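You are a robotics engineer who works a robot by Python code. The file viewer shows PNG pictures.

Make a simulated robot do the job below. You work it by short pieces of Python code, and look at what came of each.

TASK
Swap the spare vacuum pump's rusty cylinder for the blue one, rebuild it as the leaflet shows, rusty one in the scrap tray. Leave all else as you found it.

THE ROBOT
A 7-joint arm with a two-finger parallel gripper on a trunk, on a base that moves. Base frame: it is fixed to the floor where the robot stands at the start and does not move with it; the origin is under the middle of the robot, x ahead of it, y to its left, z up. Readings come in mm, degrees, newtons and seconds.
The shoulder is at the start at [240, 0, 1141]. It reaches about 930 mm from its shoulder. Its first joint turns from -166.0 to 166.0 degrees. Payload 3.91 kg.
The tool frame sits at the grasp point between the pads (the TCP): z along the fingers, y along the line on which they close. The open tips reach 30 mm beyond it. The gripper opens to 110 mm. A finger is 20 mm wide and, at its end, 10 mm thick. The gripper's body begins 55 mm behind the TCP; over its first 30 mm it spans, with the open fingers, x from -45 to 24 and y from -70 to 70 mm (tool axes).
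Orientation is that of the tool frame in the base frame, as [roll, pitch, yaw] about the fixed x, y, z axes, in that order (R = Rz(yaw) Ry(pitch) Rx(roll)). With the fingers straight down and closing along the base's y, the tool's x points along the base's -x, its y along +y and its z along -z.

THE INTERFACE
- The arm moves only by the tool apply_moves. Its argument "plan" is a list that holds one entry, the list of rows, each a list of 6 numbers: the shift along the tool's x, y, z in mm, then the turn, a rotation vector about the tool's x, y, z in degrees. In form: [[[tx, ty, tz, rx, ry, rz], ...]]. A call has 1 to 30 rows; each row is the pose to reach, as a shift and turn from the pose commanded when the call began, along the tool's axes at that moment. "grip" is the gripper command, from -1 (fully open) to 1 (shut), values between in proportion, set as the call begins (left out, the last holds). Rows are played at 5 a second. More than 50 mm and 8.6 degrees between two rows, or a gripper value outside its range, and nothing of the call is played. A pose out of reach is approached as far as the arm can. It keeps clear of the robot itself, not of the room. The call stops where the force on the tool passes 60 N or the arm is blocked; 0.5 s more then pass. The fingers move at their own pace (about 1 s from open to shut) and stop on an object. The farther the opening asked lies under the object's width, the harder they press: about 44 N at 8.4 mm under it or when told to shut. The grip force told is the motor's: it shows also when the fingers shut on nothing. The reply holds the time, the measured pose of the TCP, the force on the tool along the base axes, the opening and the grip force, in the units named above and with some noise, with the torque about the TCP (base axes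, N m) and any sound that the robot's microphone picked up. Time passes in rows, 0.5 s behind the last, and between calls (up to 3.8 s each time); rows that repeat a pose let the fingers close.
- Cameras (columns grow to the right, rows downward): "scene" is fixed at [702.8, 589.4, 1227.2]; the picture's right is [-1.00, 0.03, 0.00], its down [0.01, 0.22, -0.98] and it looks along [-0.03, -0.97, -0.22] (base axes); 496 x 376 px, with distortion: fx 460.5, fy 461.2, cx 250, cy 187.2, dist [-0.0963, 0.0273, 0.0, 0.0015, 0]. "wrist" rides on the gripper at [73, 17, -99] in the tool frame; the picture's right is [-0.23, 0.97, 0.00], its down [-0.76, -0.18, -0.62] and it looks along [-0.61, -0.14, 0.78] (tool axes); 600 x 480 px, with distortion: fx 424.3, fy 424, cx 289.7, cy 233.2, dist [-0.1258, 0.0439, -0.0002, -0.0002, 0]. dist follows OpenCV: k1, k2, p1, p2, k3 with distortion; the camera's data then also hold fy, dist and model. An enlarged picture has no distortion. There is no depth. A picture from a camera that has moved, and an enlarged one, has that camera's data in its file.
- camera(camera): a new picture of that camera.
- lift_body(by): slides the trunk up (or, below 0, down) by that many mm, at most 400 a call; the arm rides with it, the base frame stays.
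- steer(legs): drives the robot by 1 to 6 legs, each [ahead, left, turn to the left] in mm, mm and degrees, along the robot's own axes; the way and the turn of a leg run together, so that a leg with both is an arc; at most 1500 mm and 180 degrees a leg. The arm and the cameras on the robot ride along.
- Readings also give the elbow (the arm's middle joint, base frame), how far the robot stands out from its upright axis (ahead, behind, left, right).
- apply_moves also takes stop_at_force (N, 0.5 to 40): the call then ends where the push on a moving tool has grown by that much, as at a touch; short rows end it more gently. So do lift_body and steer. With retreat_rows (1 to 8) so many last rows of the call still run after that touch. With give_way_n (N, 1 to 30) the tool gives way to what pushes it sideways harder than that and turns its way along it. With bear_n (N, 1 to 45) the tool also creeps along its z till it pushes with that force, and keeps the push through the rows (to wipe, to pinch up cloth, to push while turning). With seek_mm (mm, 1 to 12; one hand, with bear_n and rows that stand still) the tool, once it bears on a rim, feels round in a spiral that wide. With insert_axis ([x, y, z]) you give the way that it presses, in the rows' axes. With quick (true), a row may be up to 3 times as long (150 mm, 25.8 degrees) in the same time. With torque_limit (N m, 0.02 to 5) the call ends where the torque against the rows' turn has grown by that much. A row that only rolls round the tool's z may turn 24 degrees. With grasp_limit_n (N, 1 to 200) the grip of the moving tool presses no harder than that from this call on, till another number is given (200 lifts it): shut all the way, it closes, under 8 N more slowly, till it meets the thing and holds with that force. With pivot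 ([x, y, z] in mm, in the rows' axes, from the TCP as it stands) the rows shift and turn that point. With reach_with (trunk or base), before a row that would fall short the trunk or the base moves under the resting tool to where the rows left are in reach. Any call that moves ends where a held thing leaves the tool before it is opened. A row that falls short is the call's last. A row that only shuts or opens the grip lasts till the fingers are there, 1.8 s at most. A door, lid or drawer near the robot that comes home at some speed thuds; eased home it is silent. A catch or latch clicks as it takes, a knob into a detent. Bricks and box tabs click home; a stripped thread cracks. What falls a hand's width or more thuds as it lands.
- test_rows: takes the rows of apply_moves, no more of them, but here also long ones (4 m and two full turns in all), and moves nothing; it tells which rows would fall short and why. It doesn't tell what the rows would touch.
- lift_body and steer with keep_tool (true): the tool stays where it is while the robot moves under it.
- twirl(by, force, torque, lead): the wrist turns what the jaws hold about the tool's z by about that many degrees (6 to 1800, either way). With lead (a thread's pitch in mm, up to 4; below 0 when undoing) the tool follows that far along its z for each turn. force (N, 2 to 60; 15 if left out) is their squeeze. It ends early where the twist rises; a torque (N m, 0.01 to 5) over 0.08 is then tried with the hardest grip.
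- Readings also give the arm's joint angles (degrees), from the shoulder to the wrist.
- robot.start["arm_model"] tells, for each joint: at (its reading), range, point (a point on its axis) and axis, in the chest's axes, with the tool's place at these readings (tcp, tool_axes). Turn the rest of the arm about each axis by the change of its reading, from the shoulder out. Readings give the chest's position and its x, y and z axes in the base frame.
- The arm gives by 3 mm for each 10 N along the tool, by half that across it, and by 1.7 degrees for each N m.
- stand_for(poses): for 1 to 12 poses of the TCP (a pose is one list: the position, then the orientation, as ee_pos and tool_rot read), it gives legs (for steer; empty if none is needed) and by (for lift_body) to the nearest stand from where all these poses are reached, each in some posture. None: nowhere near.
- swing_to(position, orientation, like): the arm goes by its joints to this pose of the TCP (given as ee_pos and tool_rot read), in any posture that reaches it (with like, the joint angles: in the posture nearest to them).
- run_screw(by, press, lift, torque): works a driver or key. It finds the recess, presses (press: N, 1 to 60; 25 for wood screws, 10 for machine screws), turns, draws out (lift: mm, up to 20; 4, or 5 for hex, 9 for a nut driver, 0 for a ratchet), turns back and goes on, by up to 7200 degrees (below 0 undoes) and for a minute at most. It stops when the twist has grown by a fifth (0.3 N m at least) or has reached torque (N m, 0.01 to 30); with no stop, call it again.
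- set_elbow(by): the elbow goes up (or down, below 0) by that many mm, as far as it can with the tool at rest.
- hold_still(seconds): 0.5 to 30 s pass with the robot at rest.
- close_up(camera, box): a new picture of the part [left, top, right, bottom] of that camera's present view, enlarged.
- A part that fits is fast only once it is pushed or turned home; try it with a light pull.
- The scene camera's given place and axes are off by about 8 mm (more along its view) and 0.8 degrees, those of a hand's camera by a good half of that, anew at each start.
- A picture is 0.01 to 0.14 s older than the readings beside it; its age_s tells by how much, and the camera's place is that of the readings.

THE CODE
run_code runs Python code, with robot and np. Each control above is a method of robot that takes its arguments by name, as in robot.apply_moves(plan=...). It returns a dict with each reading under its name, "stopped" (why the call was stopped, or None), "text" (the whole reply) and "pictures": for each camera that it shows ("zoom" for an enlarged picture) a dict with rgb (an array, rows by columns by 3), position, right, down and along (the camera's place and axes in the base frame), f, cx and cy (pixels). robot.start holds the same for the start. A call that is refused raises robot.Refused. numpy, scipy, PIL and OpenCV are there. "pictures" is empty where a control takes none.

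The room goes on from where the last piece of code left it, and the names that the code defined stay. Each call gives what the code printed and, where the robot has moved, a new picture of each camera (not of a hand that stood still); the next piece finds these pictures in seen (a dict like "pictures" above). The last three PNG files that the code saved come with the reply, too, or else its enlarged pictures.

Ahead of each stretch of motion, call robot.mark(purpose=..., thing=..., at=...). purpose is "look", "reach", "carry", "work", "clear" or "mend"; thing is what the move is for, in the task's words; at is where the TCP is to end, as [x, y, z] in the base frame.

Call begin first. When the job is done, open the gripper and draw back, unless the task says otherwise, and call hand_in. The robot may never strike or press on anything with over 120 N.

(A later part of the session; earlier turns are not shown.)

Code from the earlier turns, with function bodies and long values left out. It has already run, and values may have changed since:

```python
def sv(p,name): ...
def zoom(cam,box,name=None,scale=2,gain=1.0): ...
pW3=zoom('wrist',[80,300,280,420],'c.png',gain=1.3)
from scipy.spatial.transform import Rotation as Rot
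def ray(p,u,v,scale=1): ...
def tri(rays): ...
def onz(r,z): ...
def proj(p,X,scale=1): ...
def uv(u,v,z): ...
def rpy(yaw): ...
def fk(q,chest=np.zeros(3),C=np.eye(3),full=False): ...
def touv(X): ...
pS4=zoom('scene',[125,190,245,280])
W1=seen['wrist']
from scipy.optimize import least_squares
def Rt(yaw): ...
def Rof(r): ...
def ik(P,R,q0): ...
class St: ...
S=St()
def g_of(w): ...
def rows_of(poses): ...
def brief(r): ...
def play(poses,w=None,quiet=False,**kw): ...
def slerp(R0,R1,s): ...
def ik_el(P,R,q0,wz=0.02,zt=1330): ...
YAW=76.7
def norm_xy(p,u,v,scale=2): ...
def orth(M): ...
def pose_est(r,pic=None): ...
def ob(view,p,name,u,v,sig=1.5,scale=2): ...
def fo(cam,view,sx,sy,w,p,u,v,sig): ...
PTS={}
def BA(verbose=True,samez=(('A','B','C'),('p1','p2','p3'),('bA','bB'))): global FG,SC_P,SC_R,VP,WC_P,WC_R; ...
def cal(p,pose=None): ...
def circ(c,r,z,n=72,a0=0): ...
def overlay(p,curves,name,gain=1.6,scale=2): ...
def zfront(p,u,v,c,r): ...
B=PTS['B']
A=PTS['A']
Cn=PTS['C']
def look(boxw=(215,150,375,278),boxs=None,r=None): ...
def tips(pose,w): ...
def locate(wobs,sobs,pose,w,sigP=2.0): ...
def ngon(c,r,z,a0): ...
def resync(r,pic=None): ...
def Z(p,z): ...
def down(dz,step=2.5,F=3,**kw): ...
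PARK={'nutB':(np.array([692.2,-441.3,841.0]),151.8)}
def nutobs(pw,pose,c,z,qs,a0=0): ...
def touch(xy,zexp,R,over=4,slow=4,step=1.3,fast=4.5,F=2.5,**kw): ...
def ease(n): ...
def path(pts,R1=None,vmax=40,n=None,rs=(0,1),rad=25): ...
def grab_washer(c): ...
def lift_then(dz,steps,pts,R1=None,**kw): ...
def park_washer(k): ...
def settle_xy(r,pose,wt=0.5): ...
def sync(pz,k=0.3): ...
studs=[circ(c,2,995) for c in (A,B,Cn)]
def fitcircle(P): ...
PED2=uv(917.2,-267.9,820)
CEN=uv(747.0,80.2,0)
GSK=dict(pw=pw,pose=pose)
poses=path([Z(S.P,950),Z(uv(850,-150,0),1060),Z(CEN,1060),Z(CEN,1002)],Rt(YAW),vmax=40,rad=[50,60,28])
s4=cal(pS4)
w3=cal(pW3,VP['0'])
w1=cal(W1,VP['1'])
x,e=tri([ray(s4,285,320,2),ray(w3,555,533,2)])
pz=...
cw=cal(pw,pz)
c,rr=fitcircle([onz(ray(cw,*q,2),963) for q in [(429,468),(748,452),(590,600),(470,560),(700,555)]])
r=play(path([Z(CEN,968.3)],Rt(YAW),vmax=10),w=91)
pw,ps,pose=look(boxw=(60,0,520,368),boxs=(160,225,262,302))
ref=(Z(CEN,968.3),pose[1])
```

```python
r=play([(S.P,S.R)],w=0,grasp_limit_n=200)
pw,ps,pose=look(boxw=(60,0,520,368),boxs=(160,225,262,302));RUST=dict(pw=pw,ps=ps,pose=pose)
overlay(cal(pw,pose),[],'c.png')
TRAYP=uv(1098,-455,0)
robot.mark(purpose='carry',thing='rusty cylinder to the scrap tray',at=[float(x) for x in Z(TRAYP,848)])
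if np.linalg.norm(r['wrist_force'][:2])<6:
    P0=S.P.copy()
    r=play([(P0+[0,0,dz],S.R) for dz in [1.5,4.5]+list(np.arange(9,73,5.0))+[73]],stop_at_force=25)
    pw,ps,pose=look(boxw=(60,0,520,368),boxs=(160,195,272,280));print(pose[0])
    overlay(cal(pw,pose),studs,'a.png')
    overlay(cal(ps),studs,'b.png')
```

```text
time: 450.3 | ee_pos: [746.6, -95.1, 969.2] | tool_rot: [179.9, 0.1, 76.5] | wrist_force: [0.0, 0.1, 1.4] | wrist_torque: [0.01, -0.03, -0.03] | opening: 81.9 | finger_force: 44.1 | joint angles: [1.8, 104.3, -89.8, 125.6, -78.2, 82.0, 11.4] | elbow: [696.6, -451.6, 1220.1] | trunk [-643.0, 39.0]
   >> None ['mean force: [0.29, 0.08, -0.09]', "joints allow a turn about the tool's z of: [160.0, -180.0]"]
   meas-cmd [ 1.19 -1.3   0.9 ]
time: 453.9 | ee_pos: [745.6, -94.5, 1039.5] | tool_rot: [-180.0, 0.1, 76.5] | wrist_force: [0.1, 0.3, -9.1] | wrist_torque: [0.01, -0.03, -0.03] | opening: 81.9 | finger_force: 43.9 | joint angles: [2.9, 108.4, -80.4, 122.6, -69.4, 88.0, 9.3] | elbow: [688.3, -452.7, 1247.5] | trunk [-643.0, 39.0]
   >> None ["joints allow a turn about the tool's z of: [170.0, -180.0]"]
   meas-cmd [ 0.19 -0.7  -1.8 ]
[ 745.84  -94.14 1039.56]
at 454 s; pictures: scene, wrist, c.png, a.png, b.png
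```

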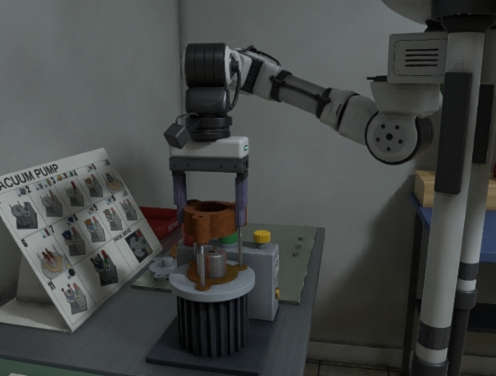

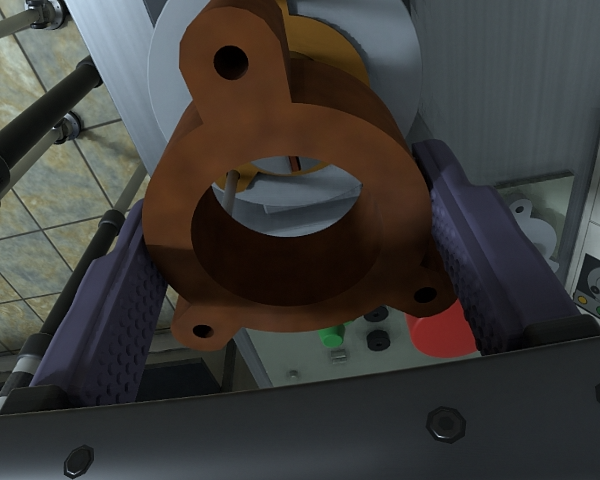

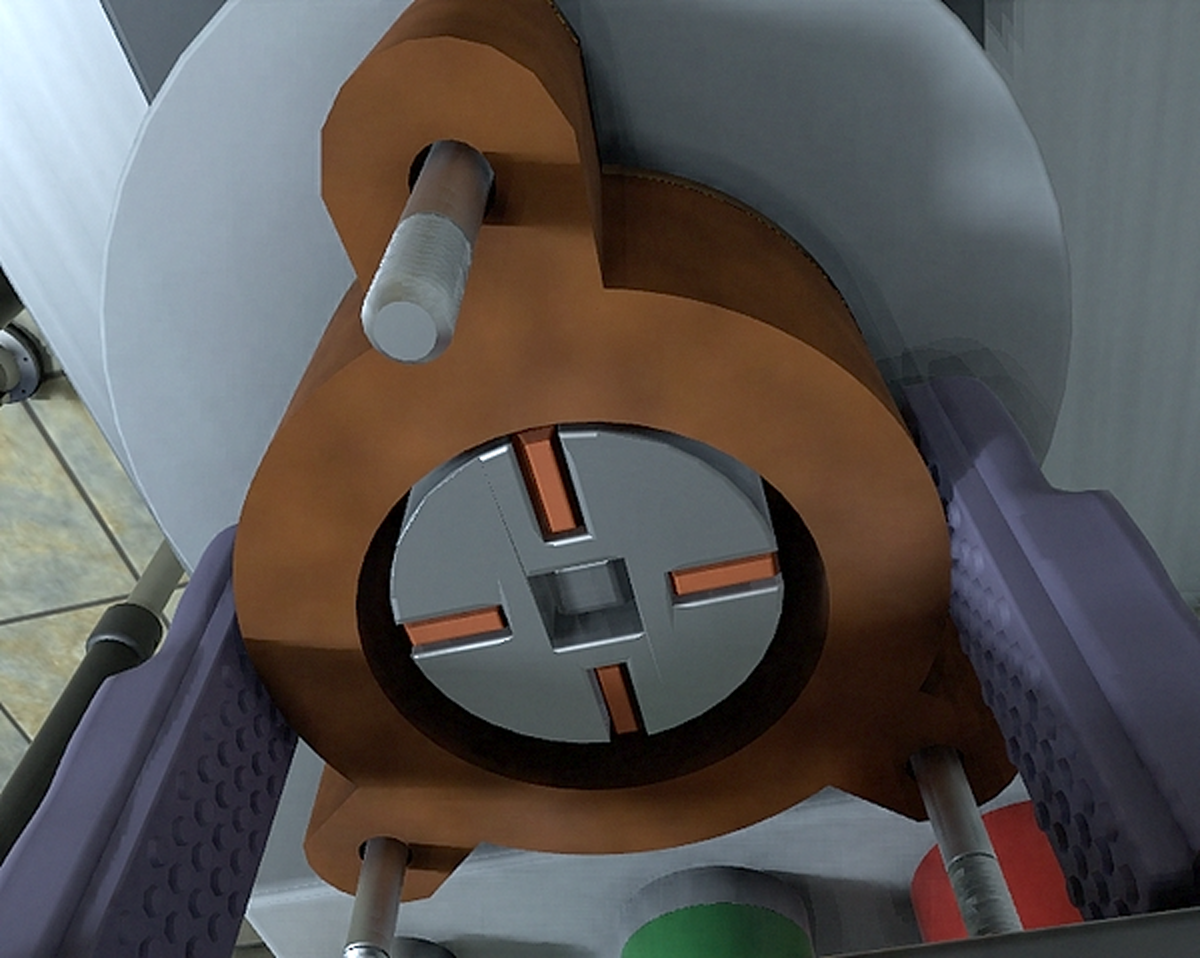

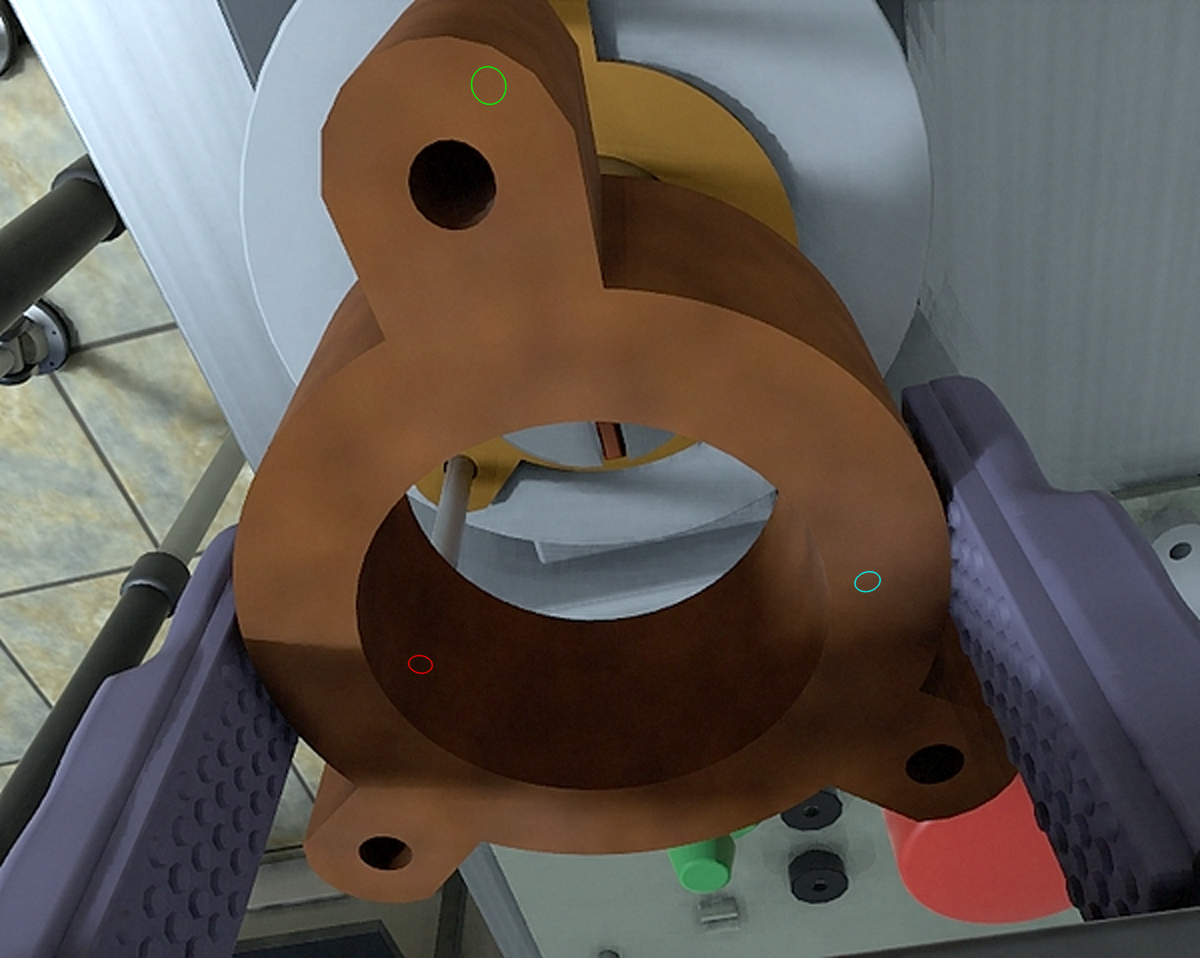

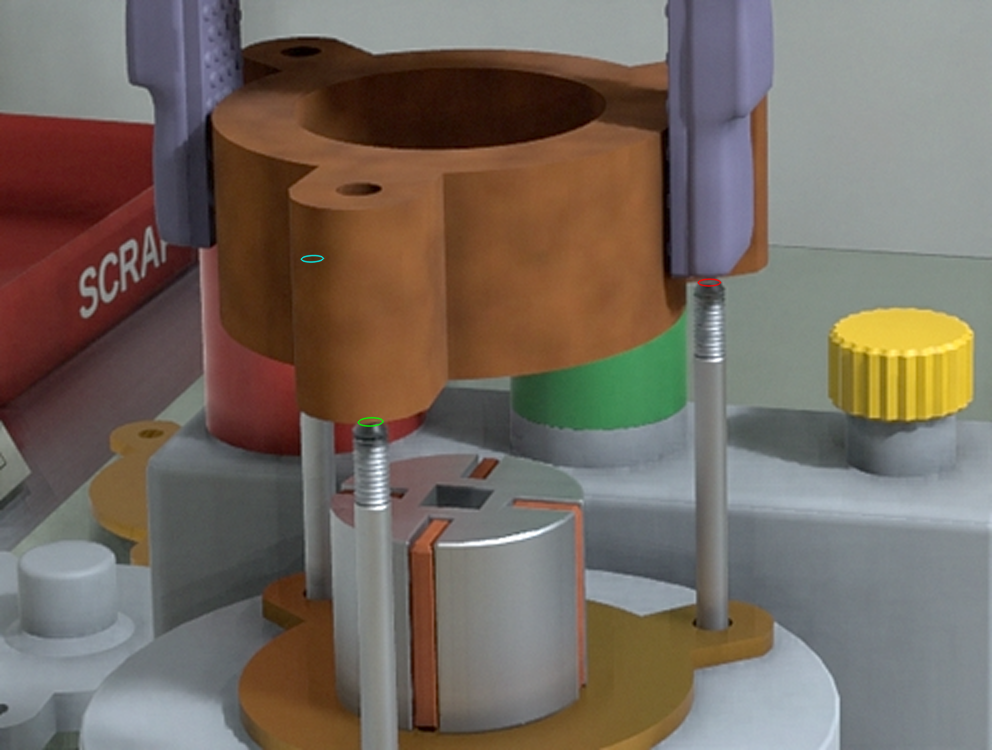

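```python
RUST.update(pw2=pw,ps2=ps,pose2=pose)
poses=path([Z(S.P,1078),Z(uv(850,-200,0),1078),Z(uv(1000,-440,0),1000),Z(TRAYP,950),Z(TRAYP,902)],Rt(YAW),vmax=38,rad=[24,80,60,28])
t=robot.test_rows(plan=[rows_of(poses+[(Z(TRAYP,870),S.R),(Z(TRAYP,843),S.R)])]);print(len(poses),t['text'])
if 'every row' in t['text']:
    r=play(poses)
    pw,ps,pose=look(boxw=(0,0,600,480),boxs=(100,150,240,256));print(pose[0])
    rim=np.array([uv(1029,-365,841.6),uv(1176,-372,841.6),uv(1176,-566,841.6),uv(1029,-560,841.6),uv(1029,-365,841.6)])
    overlay(cal(pw,pose),[rim],'a.png',gain=2)
    overlay(cal(ps),[rim],'b.png')
```

```text
24 every row is in reach
time: 459.7 | ee_pos: [961.6, -696.0, 900.7] | tool_rot: [-180.0, 0.0, 76.5] | wrist_force: [-0.3, -0.5, -8.8] | wrist_torque: [0.04, -0.03, -0.02] | opening: 81.9 | finger_force: 43.6 | joint angles: [19.0, 88.3, -89.8, 34.3, -91.2, 88.7, -96.3] | elbow: [634.8, -539.7, 1115.1] | trunk [-643.0, 39.0]
   >> None ["joints allow a turn about the tool's z of: [270.0, -70.0]"]
   meas-cmd [-2.28 -0.61 -1.3 ]
[ 962.26 -695.71  901.05]
at 460 s; pictures: scene, wrist, a.png, b.png
```

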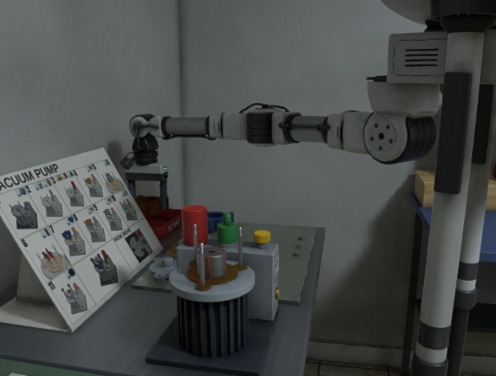

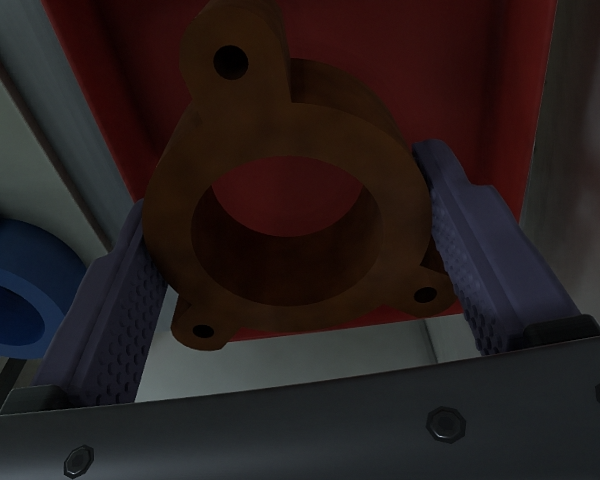

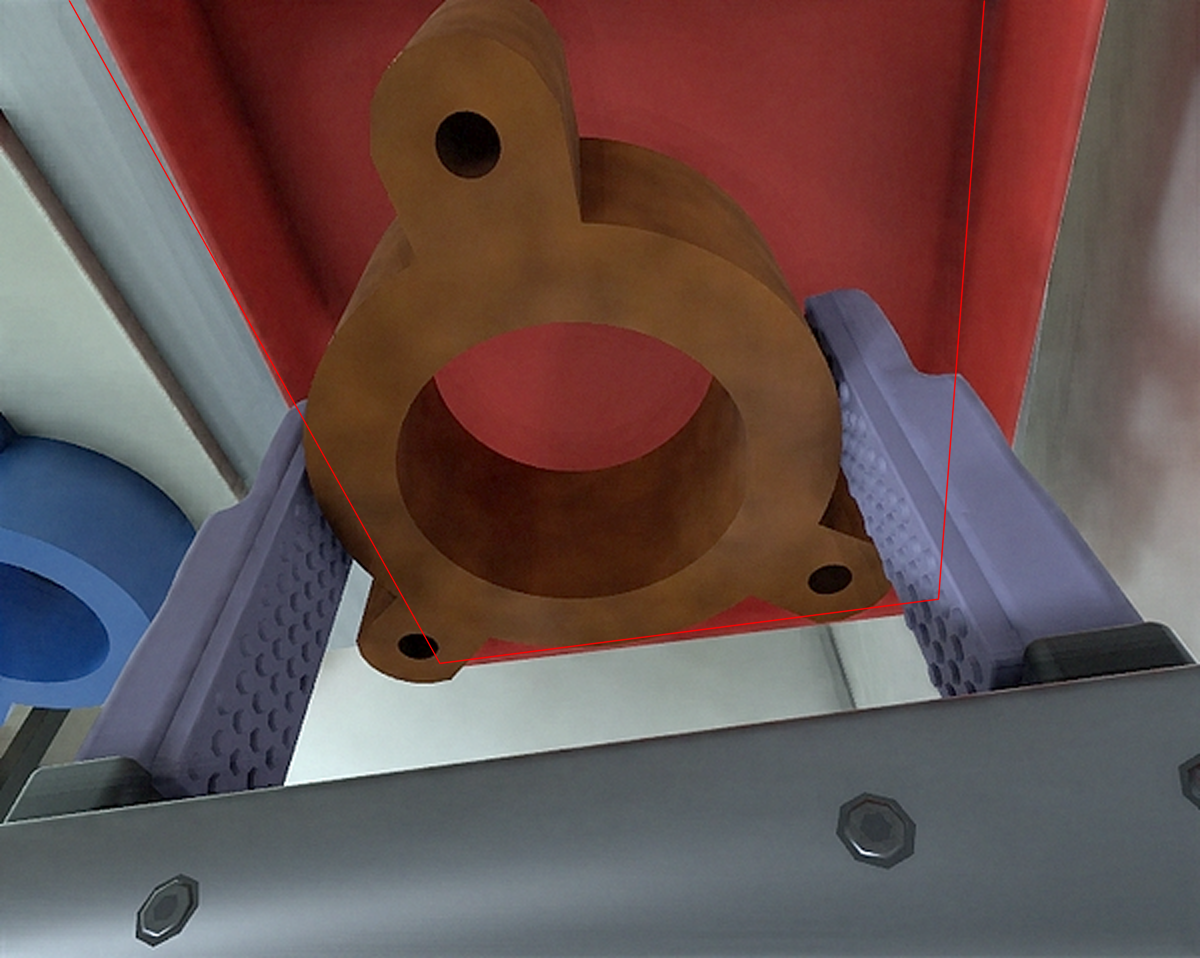

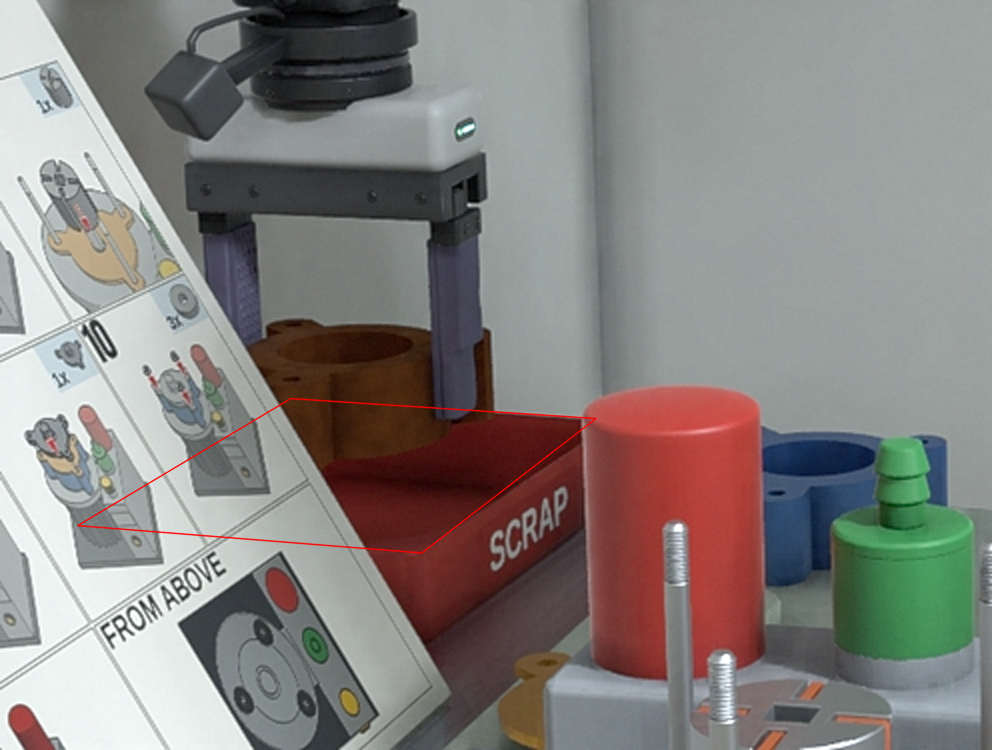

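```python
TRAYP=uv(1106,-455,0)
poses=path([Z(TRAYP,885),Z(TRAYP,858)],Rt(YAW),vmax=14,rad=10)
t=robot.test_rows(plan=[rows_of(poses+[(Z(TRAYP,840),S.R)])]);print(t['text'])
if 'every row' in t['text']:
    r=play(poses)
    r=touch(TRAYP,846,Rt(YAW),slow=6,over=6,step=1.6,F=7)
    pw,ps,pose=look(boxw=(0,0,600,480),boxs=(100,160,240,266));print(pose[0])
    overlay(cal(pw,pose),[],'a.png',gain=2.5)
    overlay(cal(ps),[],'b.png')
```

```text
every row is in reach
time: 461.1 | ee_pos: [969.6, -698.5, 857.6] | tool_rot: [180.0, 0.0, 76.5] | wrist_force: [0.8, 0.9, -9.7] | wrist_torque: [0.0, -0.02, -0.02] | opening: 81.9 | finger_force: 44.5 | joint angles: [14.0, 84.9, -90.4, 24.8, -91.8, 85.2, -100.8] | elbow: [657.9, -516.4, 1097.5] | trunk [-643.0, 39.0]
   >> None ["joints allow a turn about the tool's z of: [270.0, -70.0]"]
   meas-cmd [-2.06 -1.27 -0.4 ]
time: 463.7 | ee_pos: [969.9, -698.0, 844.1] | tool_rot: [180.0, 0.0, 76.3] | wrist_force: [0.2, 0.3, -6.3] | wrist_torque: [-0.06, -0.08, -0.02] | opening: 81.9 | finger_force: 43.8 | joint angles: [12.6, 83.9, -90.6, 21.7, -91.8, 84.0, -102.3] | elbow: [664.1, -506.5, 1089.3] | trunk [-642.0, 40.0]
   >> stopped in row 10: the force on the tool changed by as much as was asked; the commanded pose now lies on the row's line, as far along as the tool got ["joints allow a turn about the tool's z of: [270.0, -70.0]", "stopped in row 10: the force on the tool changed by as much as was asked; the commanded pose now lies on the row's line, as far along as the tool got"]
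   meas-cmd [-1.76 -0.77  4.9 ]
[ 969.8  -697.95  844.2 ]
at 464 s; pictures: scene, wrist, a.png, b.png
```

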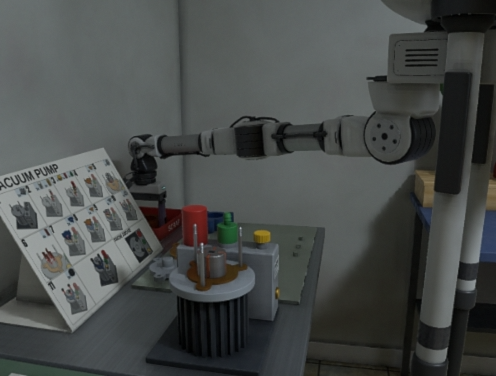

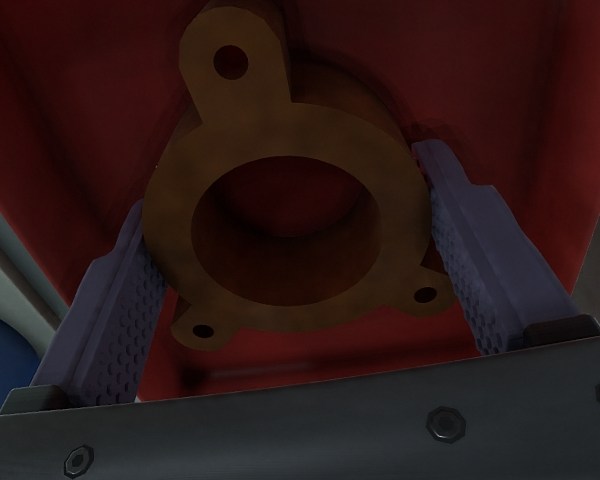

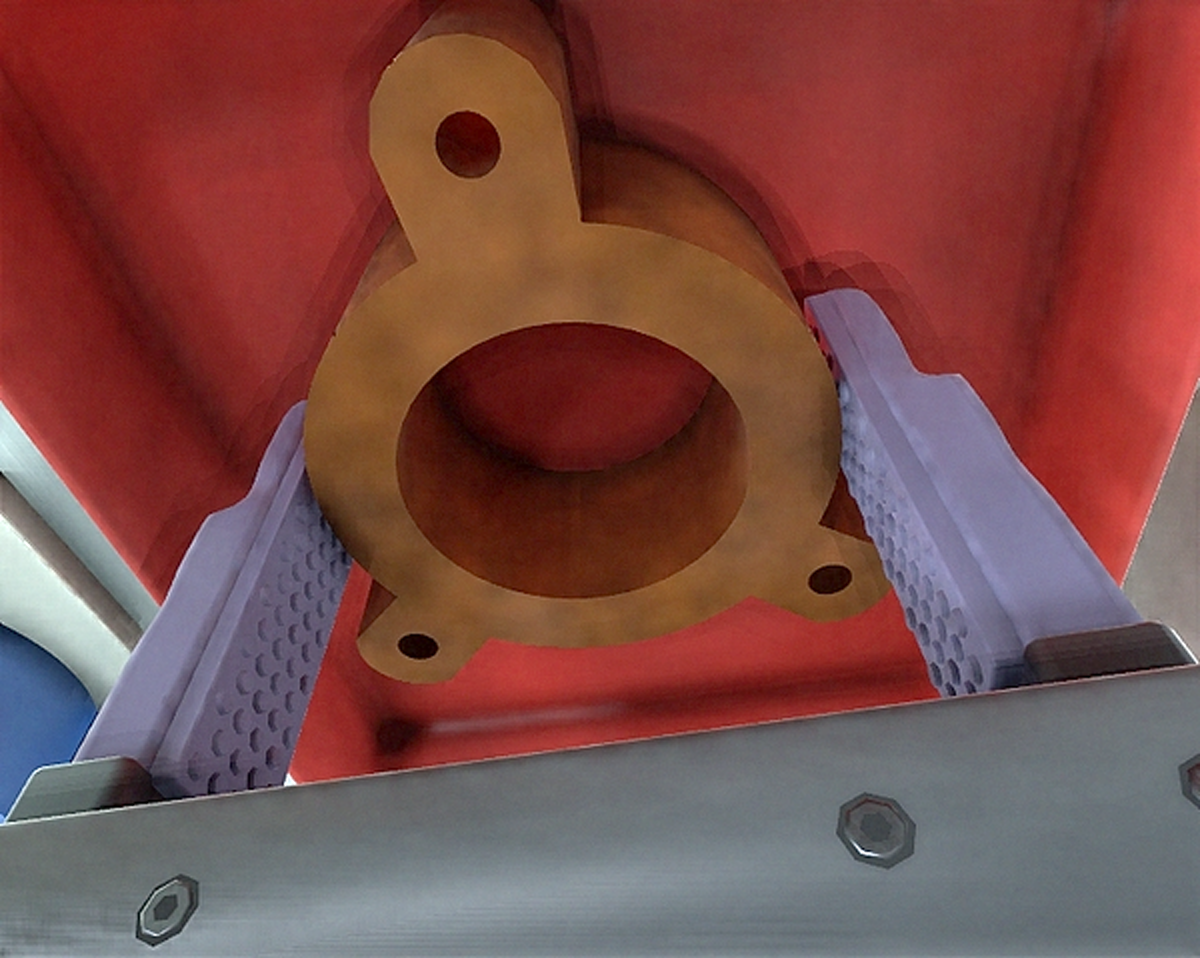

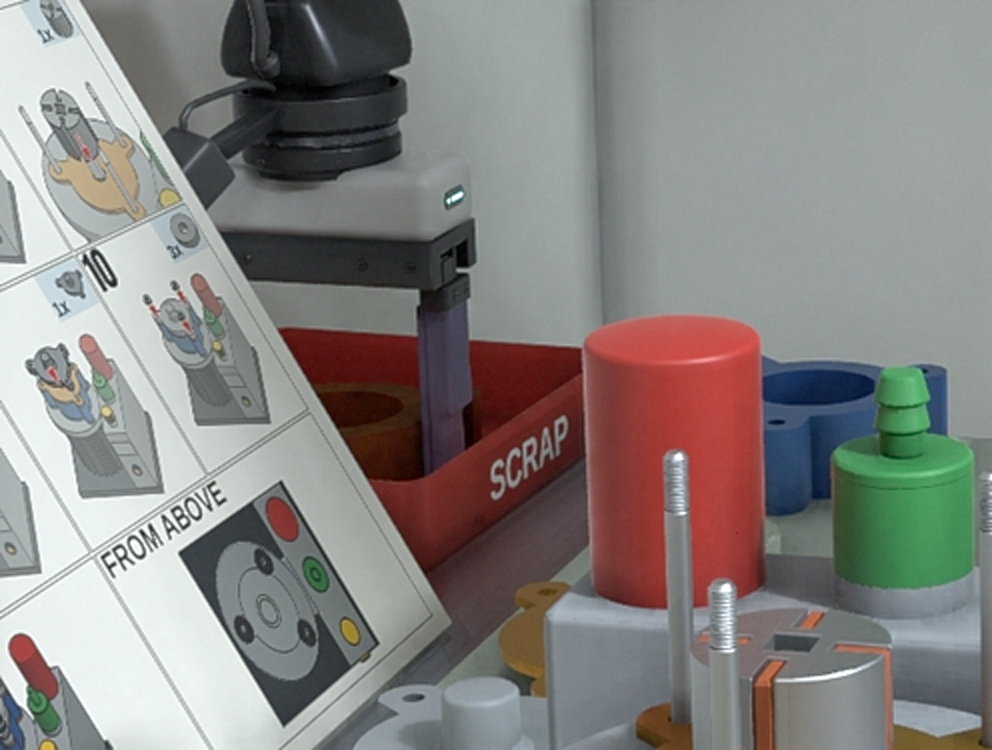

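```python
S.P=Z(0.5*(S.P+pose[0]),845.5);S.R=slerp(S.R,Rof(r),0.5)
robot.mark(purpose='clear',thing='rusty cylinder',at=[float(x) for x in Z(S.P,905)])
r=play([(S.P,S.R)],w=93,quiet=True)
BL=uv(914.9,-511.8,843.9)
robot.mark(purpose='reach',thing='blue cylinder',at=[float(x) for x in Z(BL,849)])
poses=path([Z(S.P,915),Z(BL,915),Z(BL,884)],Rt(YAW),vmax=30,rad=[25,20])
print(len(poses));r=play(poses)
pw,ps,pose=look(boxw=(60,0,520,368),boxs=(180,175,262,237));print(pose[0])
overlay(cal(pw,pose),[circ(BL,41,843.9),circ(PTS['bB'],3.5,843.9),circ(PTS['bA'],3.5,843.9)],'a.png',gain=2.5)
overlay(cal(ps),[circ(BL,41,843.9)]+tips(pose,r['opening']),'b.png')
```

```text
13
time: 468.2 | ee_pos: [770.4, -710.3, 882.6] | tool_rot: [179.8, -0.2, 76.8] | wrist_force: [0.6, 1.4, 0.7] | wrist_torque: [0.01, 0.0, -0.01] | opening: 92.5 | finger_force: 0.1 | joint angles: [56.8, 87.0, -92.6, 84.5, -92.5, 86.9, -84.2] | elbow: [418.1, -630.3, 1108.0] | trunk [-642.0, 40.0]
   >> None ["joints allow a turn about the tool's z of: [260.0, -80.0]"]
   meas-cmd [-2.22 -1.75 -1.4 ]
[ 771.25 -710.22  882.49]
at 468 s; pictures: scene, wrist, a.png, b.png
```

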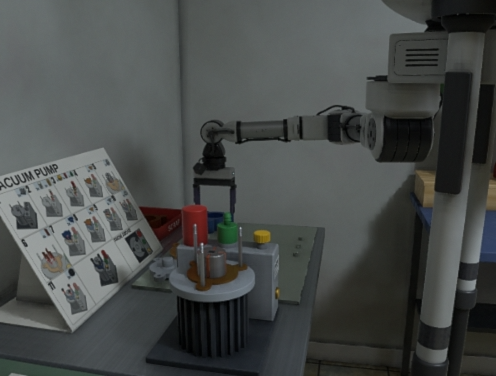

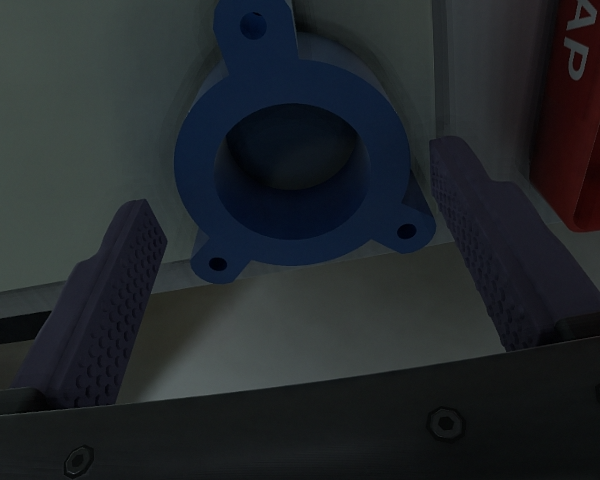

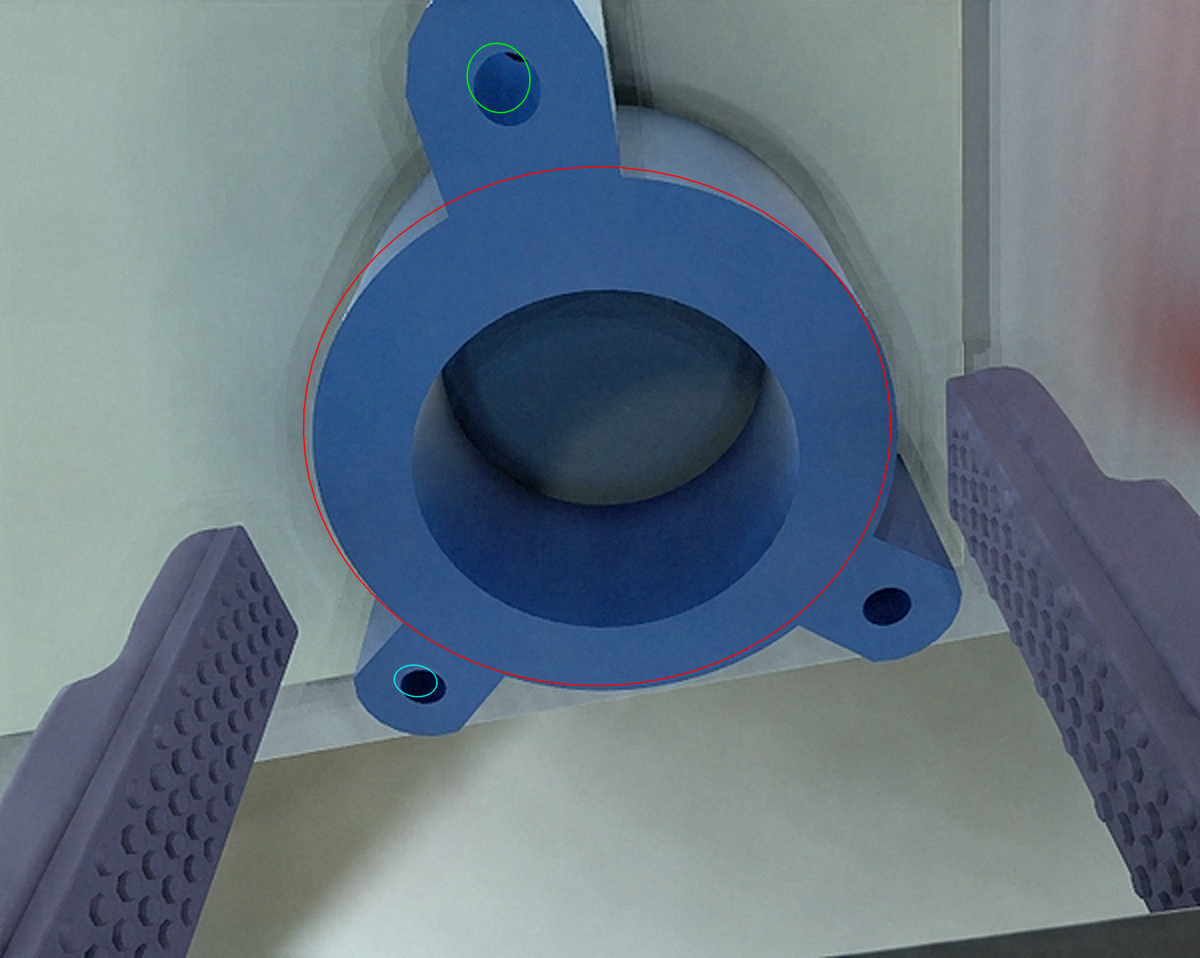

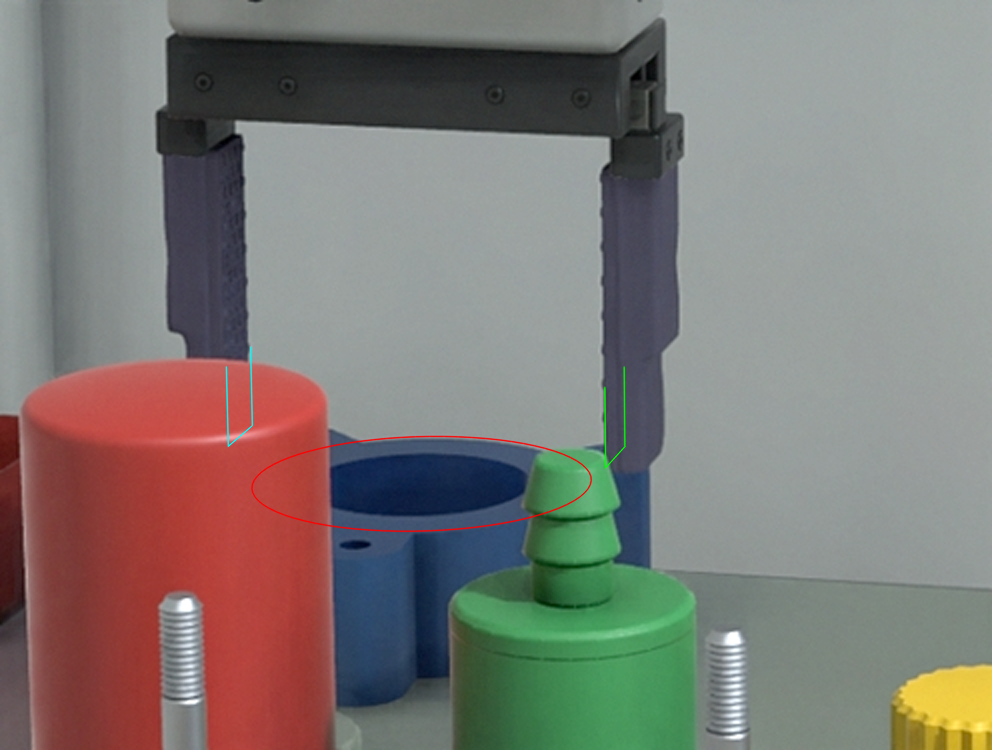

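```python
MODEL={k:Z(PTS[k],0)-Z(CEN,0) for k in 'ABC'}
def Rz(a): return Rot.from_euler('z',a,degrees=True).as_matrix()
def fitpart(cw,qs,c0,zprior=None,sz=1.0):
    def f(x):
        res=[(proj(cw,x[:3]+Rz(x[3])@MODEL[k],2)[0]-q)/1.5 for k,q in qs.items()]
        if zprior is not None: res.append([(x[2]-zprior)/sz])
        return np.concatenate(res)
    s=least_squares(f,np.r_[c0,0]);print('fit resid',s.fun);return s.x[:3],s.x[3]
c,a=fitpart(cal(pw,pose),{'B':(507,89),'A':(423,686),'C':(887,606)},BL)
print(touv(c),a,c-pose[0])
c0,a0=fitpart(cal(RUST['pw2'],RUST['pose2']),{'B':(452,185),'A':(385,853),'C':(934,764)},Z(CEN,1035))
print('rusty in hand',touv(c0-RUST['pose2'][0]),a0)
```

```text
fit resid [ 0.13  0.01 -0.12  0.28 -0.06 -0.28]
[ 915.75 -513.02  844.47] -0.4082033026460968 [  1.92   0.29 -38.03]
fit resid [-0.04  0.17 -0.28 -0.28  0.33  0.  ]
rusty in hand [-0.17  0.62 -4.17] 0.16153110394295317
at 468 s; pictures: none, as the robot has not moved
```

```python
sync(pose,0.5)
YB=YAW-0.4
r=play(path([Z(c,849.0)],Rt(YB),vmax=10))
pw,ps,pose=look(boxw=(60,0,520,368));overlay(cal(pw,pose),[],'c.png',gain=2.5)
r=play([(S.P,S.R)],w=0,grasp_limit_n=200)
pw,ps,pose=look(boxw=(60,0,520,368));print(pose[0])
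overlay(cal(pw,pose),[],'a.png',gain=2.5)
```

```text
time: 469.9 | ee_pos: [771.9, -710.2, 846.1] | tool_rot: [179.9, -0.2, 76.3] | wrist_force: [-0.5, -0.1, 0.3] | wrist_torque: [0.0, 0.01, 0.0] | opening: 92.5 | finger_force: 0.0 | joint angles: [56.3, 84.6, -95.0, 83.3, -94.7, 84.2, -84.1] | elbow: [423.0, -626.7, 1088.0] | trunk [-642.0, 40.0]
   >> None ["joints allow a turn about the tool's z of: [260.0, -80.0]"]
   meas-cmd [-1.26 -0.27 -2.9 ]
time: 471.2 | ee_pos: [771.6, -710.1, 846.0] | tool_rot: [179.9, -0.1, 76.3] | wrist_force: [1.3, 0.0, 0.0] | wrist_torque: [-0.05, -0.15, 0.06] | opening: 81.8 | finger_force: 43.7 | joint angles: [56.4, 84.6, -95.1, 83.4, -94.7, 84.2, -84.1] | elbow: [423.0, -626.7, 1088.0] | trunk [-642.0, 40.0]
   >> None ['mean force: [0.03, 0.03, -0.12]', "joints allow a turn about the tool's z of: [260.0, -80.0]"]
   meas-cmd [-1.56 -0.17 -3.  ]
[ 772.   -710.39  845.92]
at 471 s; pictures: scene, wrist, c.png, a.png
```

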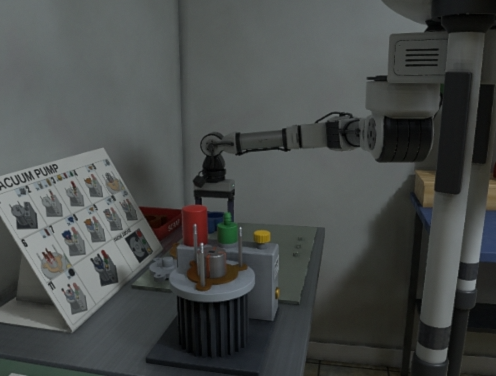

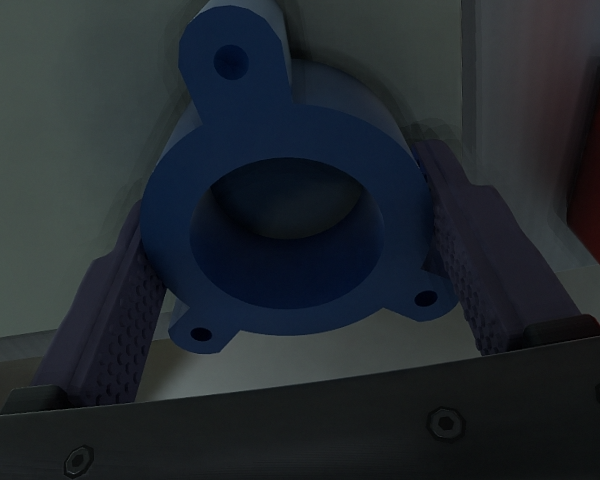

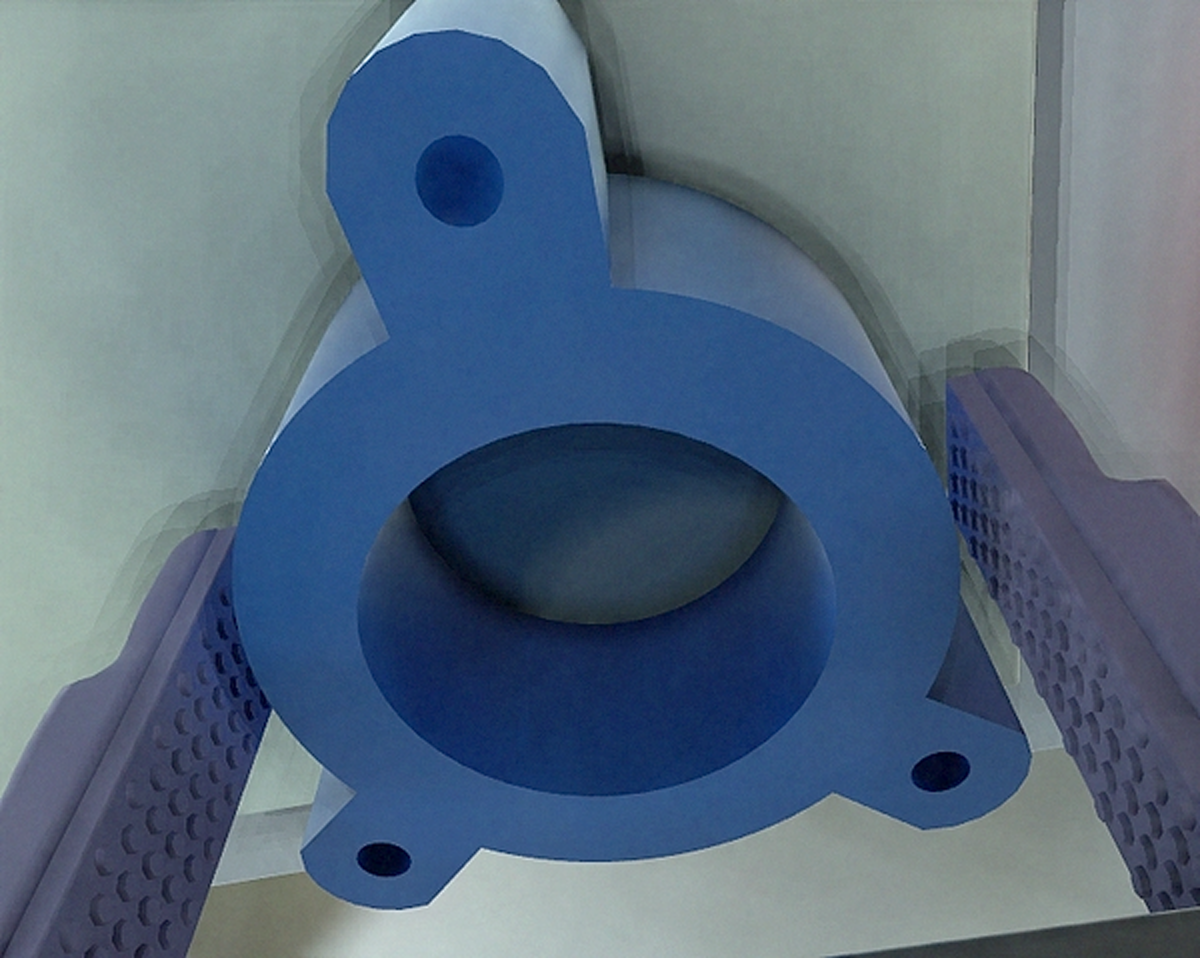

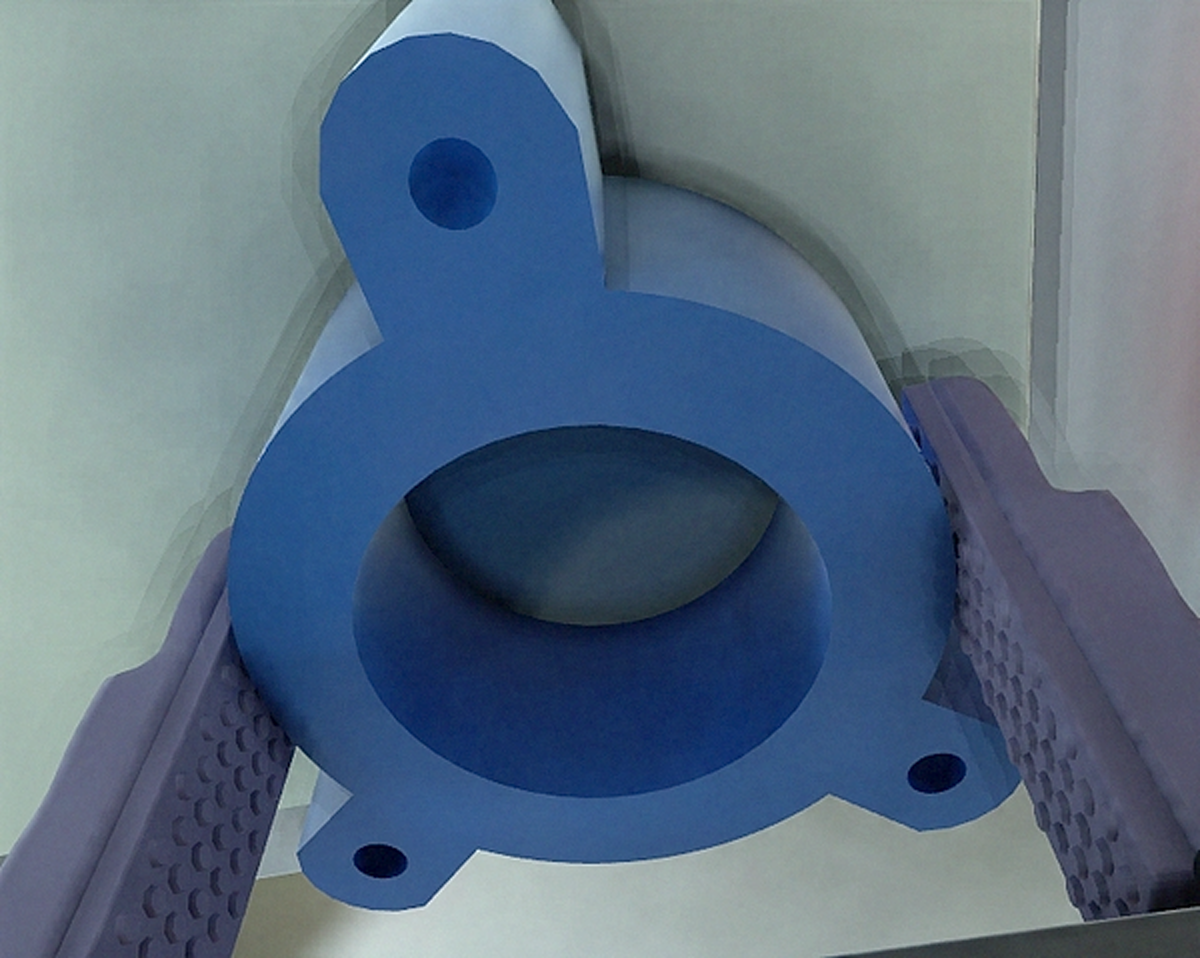

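```python
c,a=fitpart(cal(pw,pose),{'B':(453,184),'A':(380,861),'C':(937,773)},Z(BL,844))
INH=pose[1].T@(c-pose[0]);YAWOFF=a-(Rot.from_matrix(pose[1]).as_euler('xyz',degrees=True)[2]-YAW)
print('in hand',INH,'yaw off',YAWOFF, 'rusty',RUST['pose2'][1].T@(c0-RUST['pose2'][0]))
S.P=0.3*S.P+0.7*pose[0];S.R=slerp(S.R,Rof(r),0.5)
YI=YAW-YAWOFF
tg=Z(CEN,1047)-Z(Rt(YI)@INH,0)
robot.mark(purpose='carry',thing='blue cylinder onto the pump',at=[float(x) for x in Z(tg,967)])
poses=path([Z(S.P,950),Z(uv(800,-190,0),1078),Z(tg,1078),tg+[0,0,2]],Rt(YI),vmax=38,rad=[55,60,22])
print(len(poses));r=play(poses)
pw,ps,pose=look(boxw=(60,0,520,368),boxs=(160,195,272,280));print(pose[0])
overlay(cal(pw,pose),studs+[circ(PTS['green'],4,997.8)],'a.png')
overlay(cal(ps),studs+tips(pose,r['opening']),'b.png')
```

```text
fit resid [ 0.    0.04 -0.08 -0.04  0.08 -0.03]
in hand [ 1.08 -0.08  2.44] yaw off 0.009933888117732104 rusty [ 0.62 -0.17  4.17]
24
time: 476.3 | ee_pos: [748.2, -92.9, 1048.3] | tool_rot: [180.0, 0.0, 76.7] | wrist_force: [-0.4, 0.2, -10.1] | wrist_torque: [0.02, 0.03, -0.01] | opening: 81.6 | finger_force: 43.8 | joint angles: [3.1, 109.2, -79.4, 121.9, -68.3, 88.5, 8.4] | elbow: [683.2, -448.5, 1251.2] | trunk [-642.0, 40.0]
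   >> None ["joints allow a turn about the tool's z of: [170.0, -180.0]"]
   meas-cmd [ 2.96  1.97 -0.7 ]
[ 747.78  -93.47 1048.95]
at 476 s; pictures: scene, wrist, a.png, b.png
```

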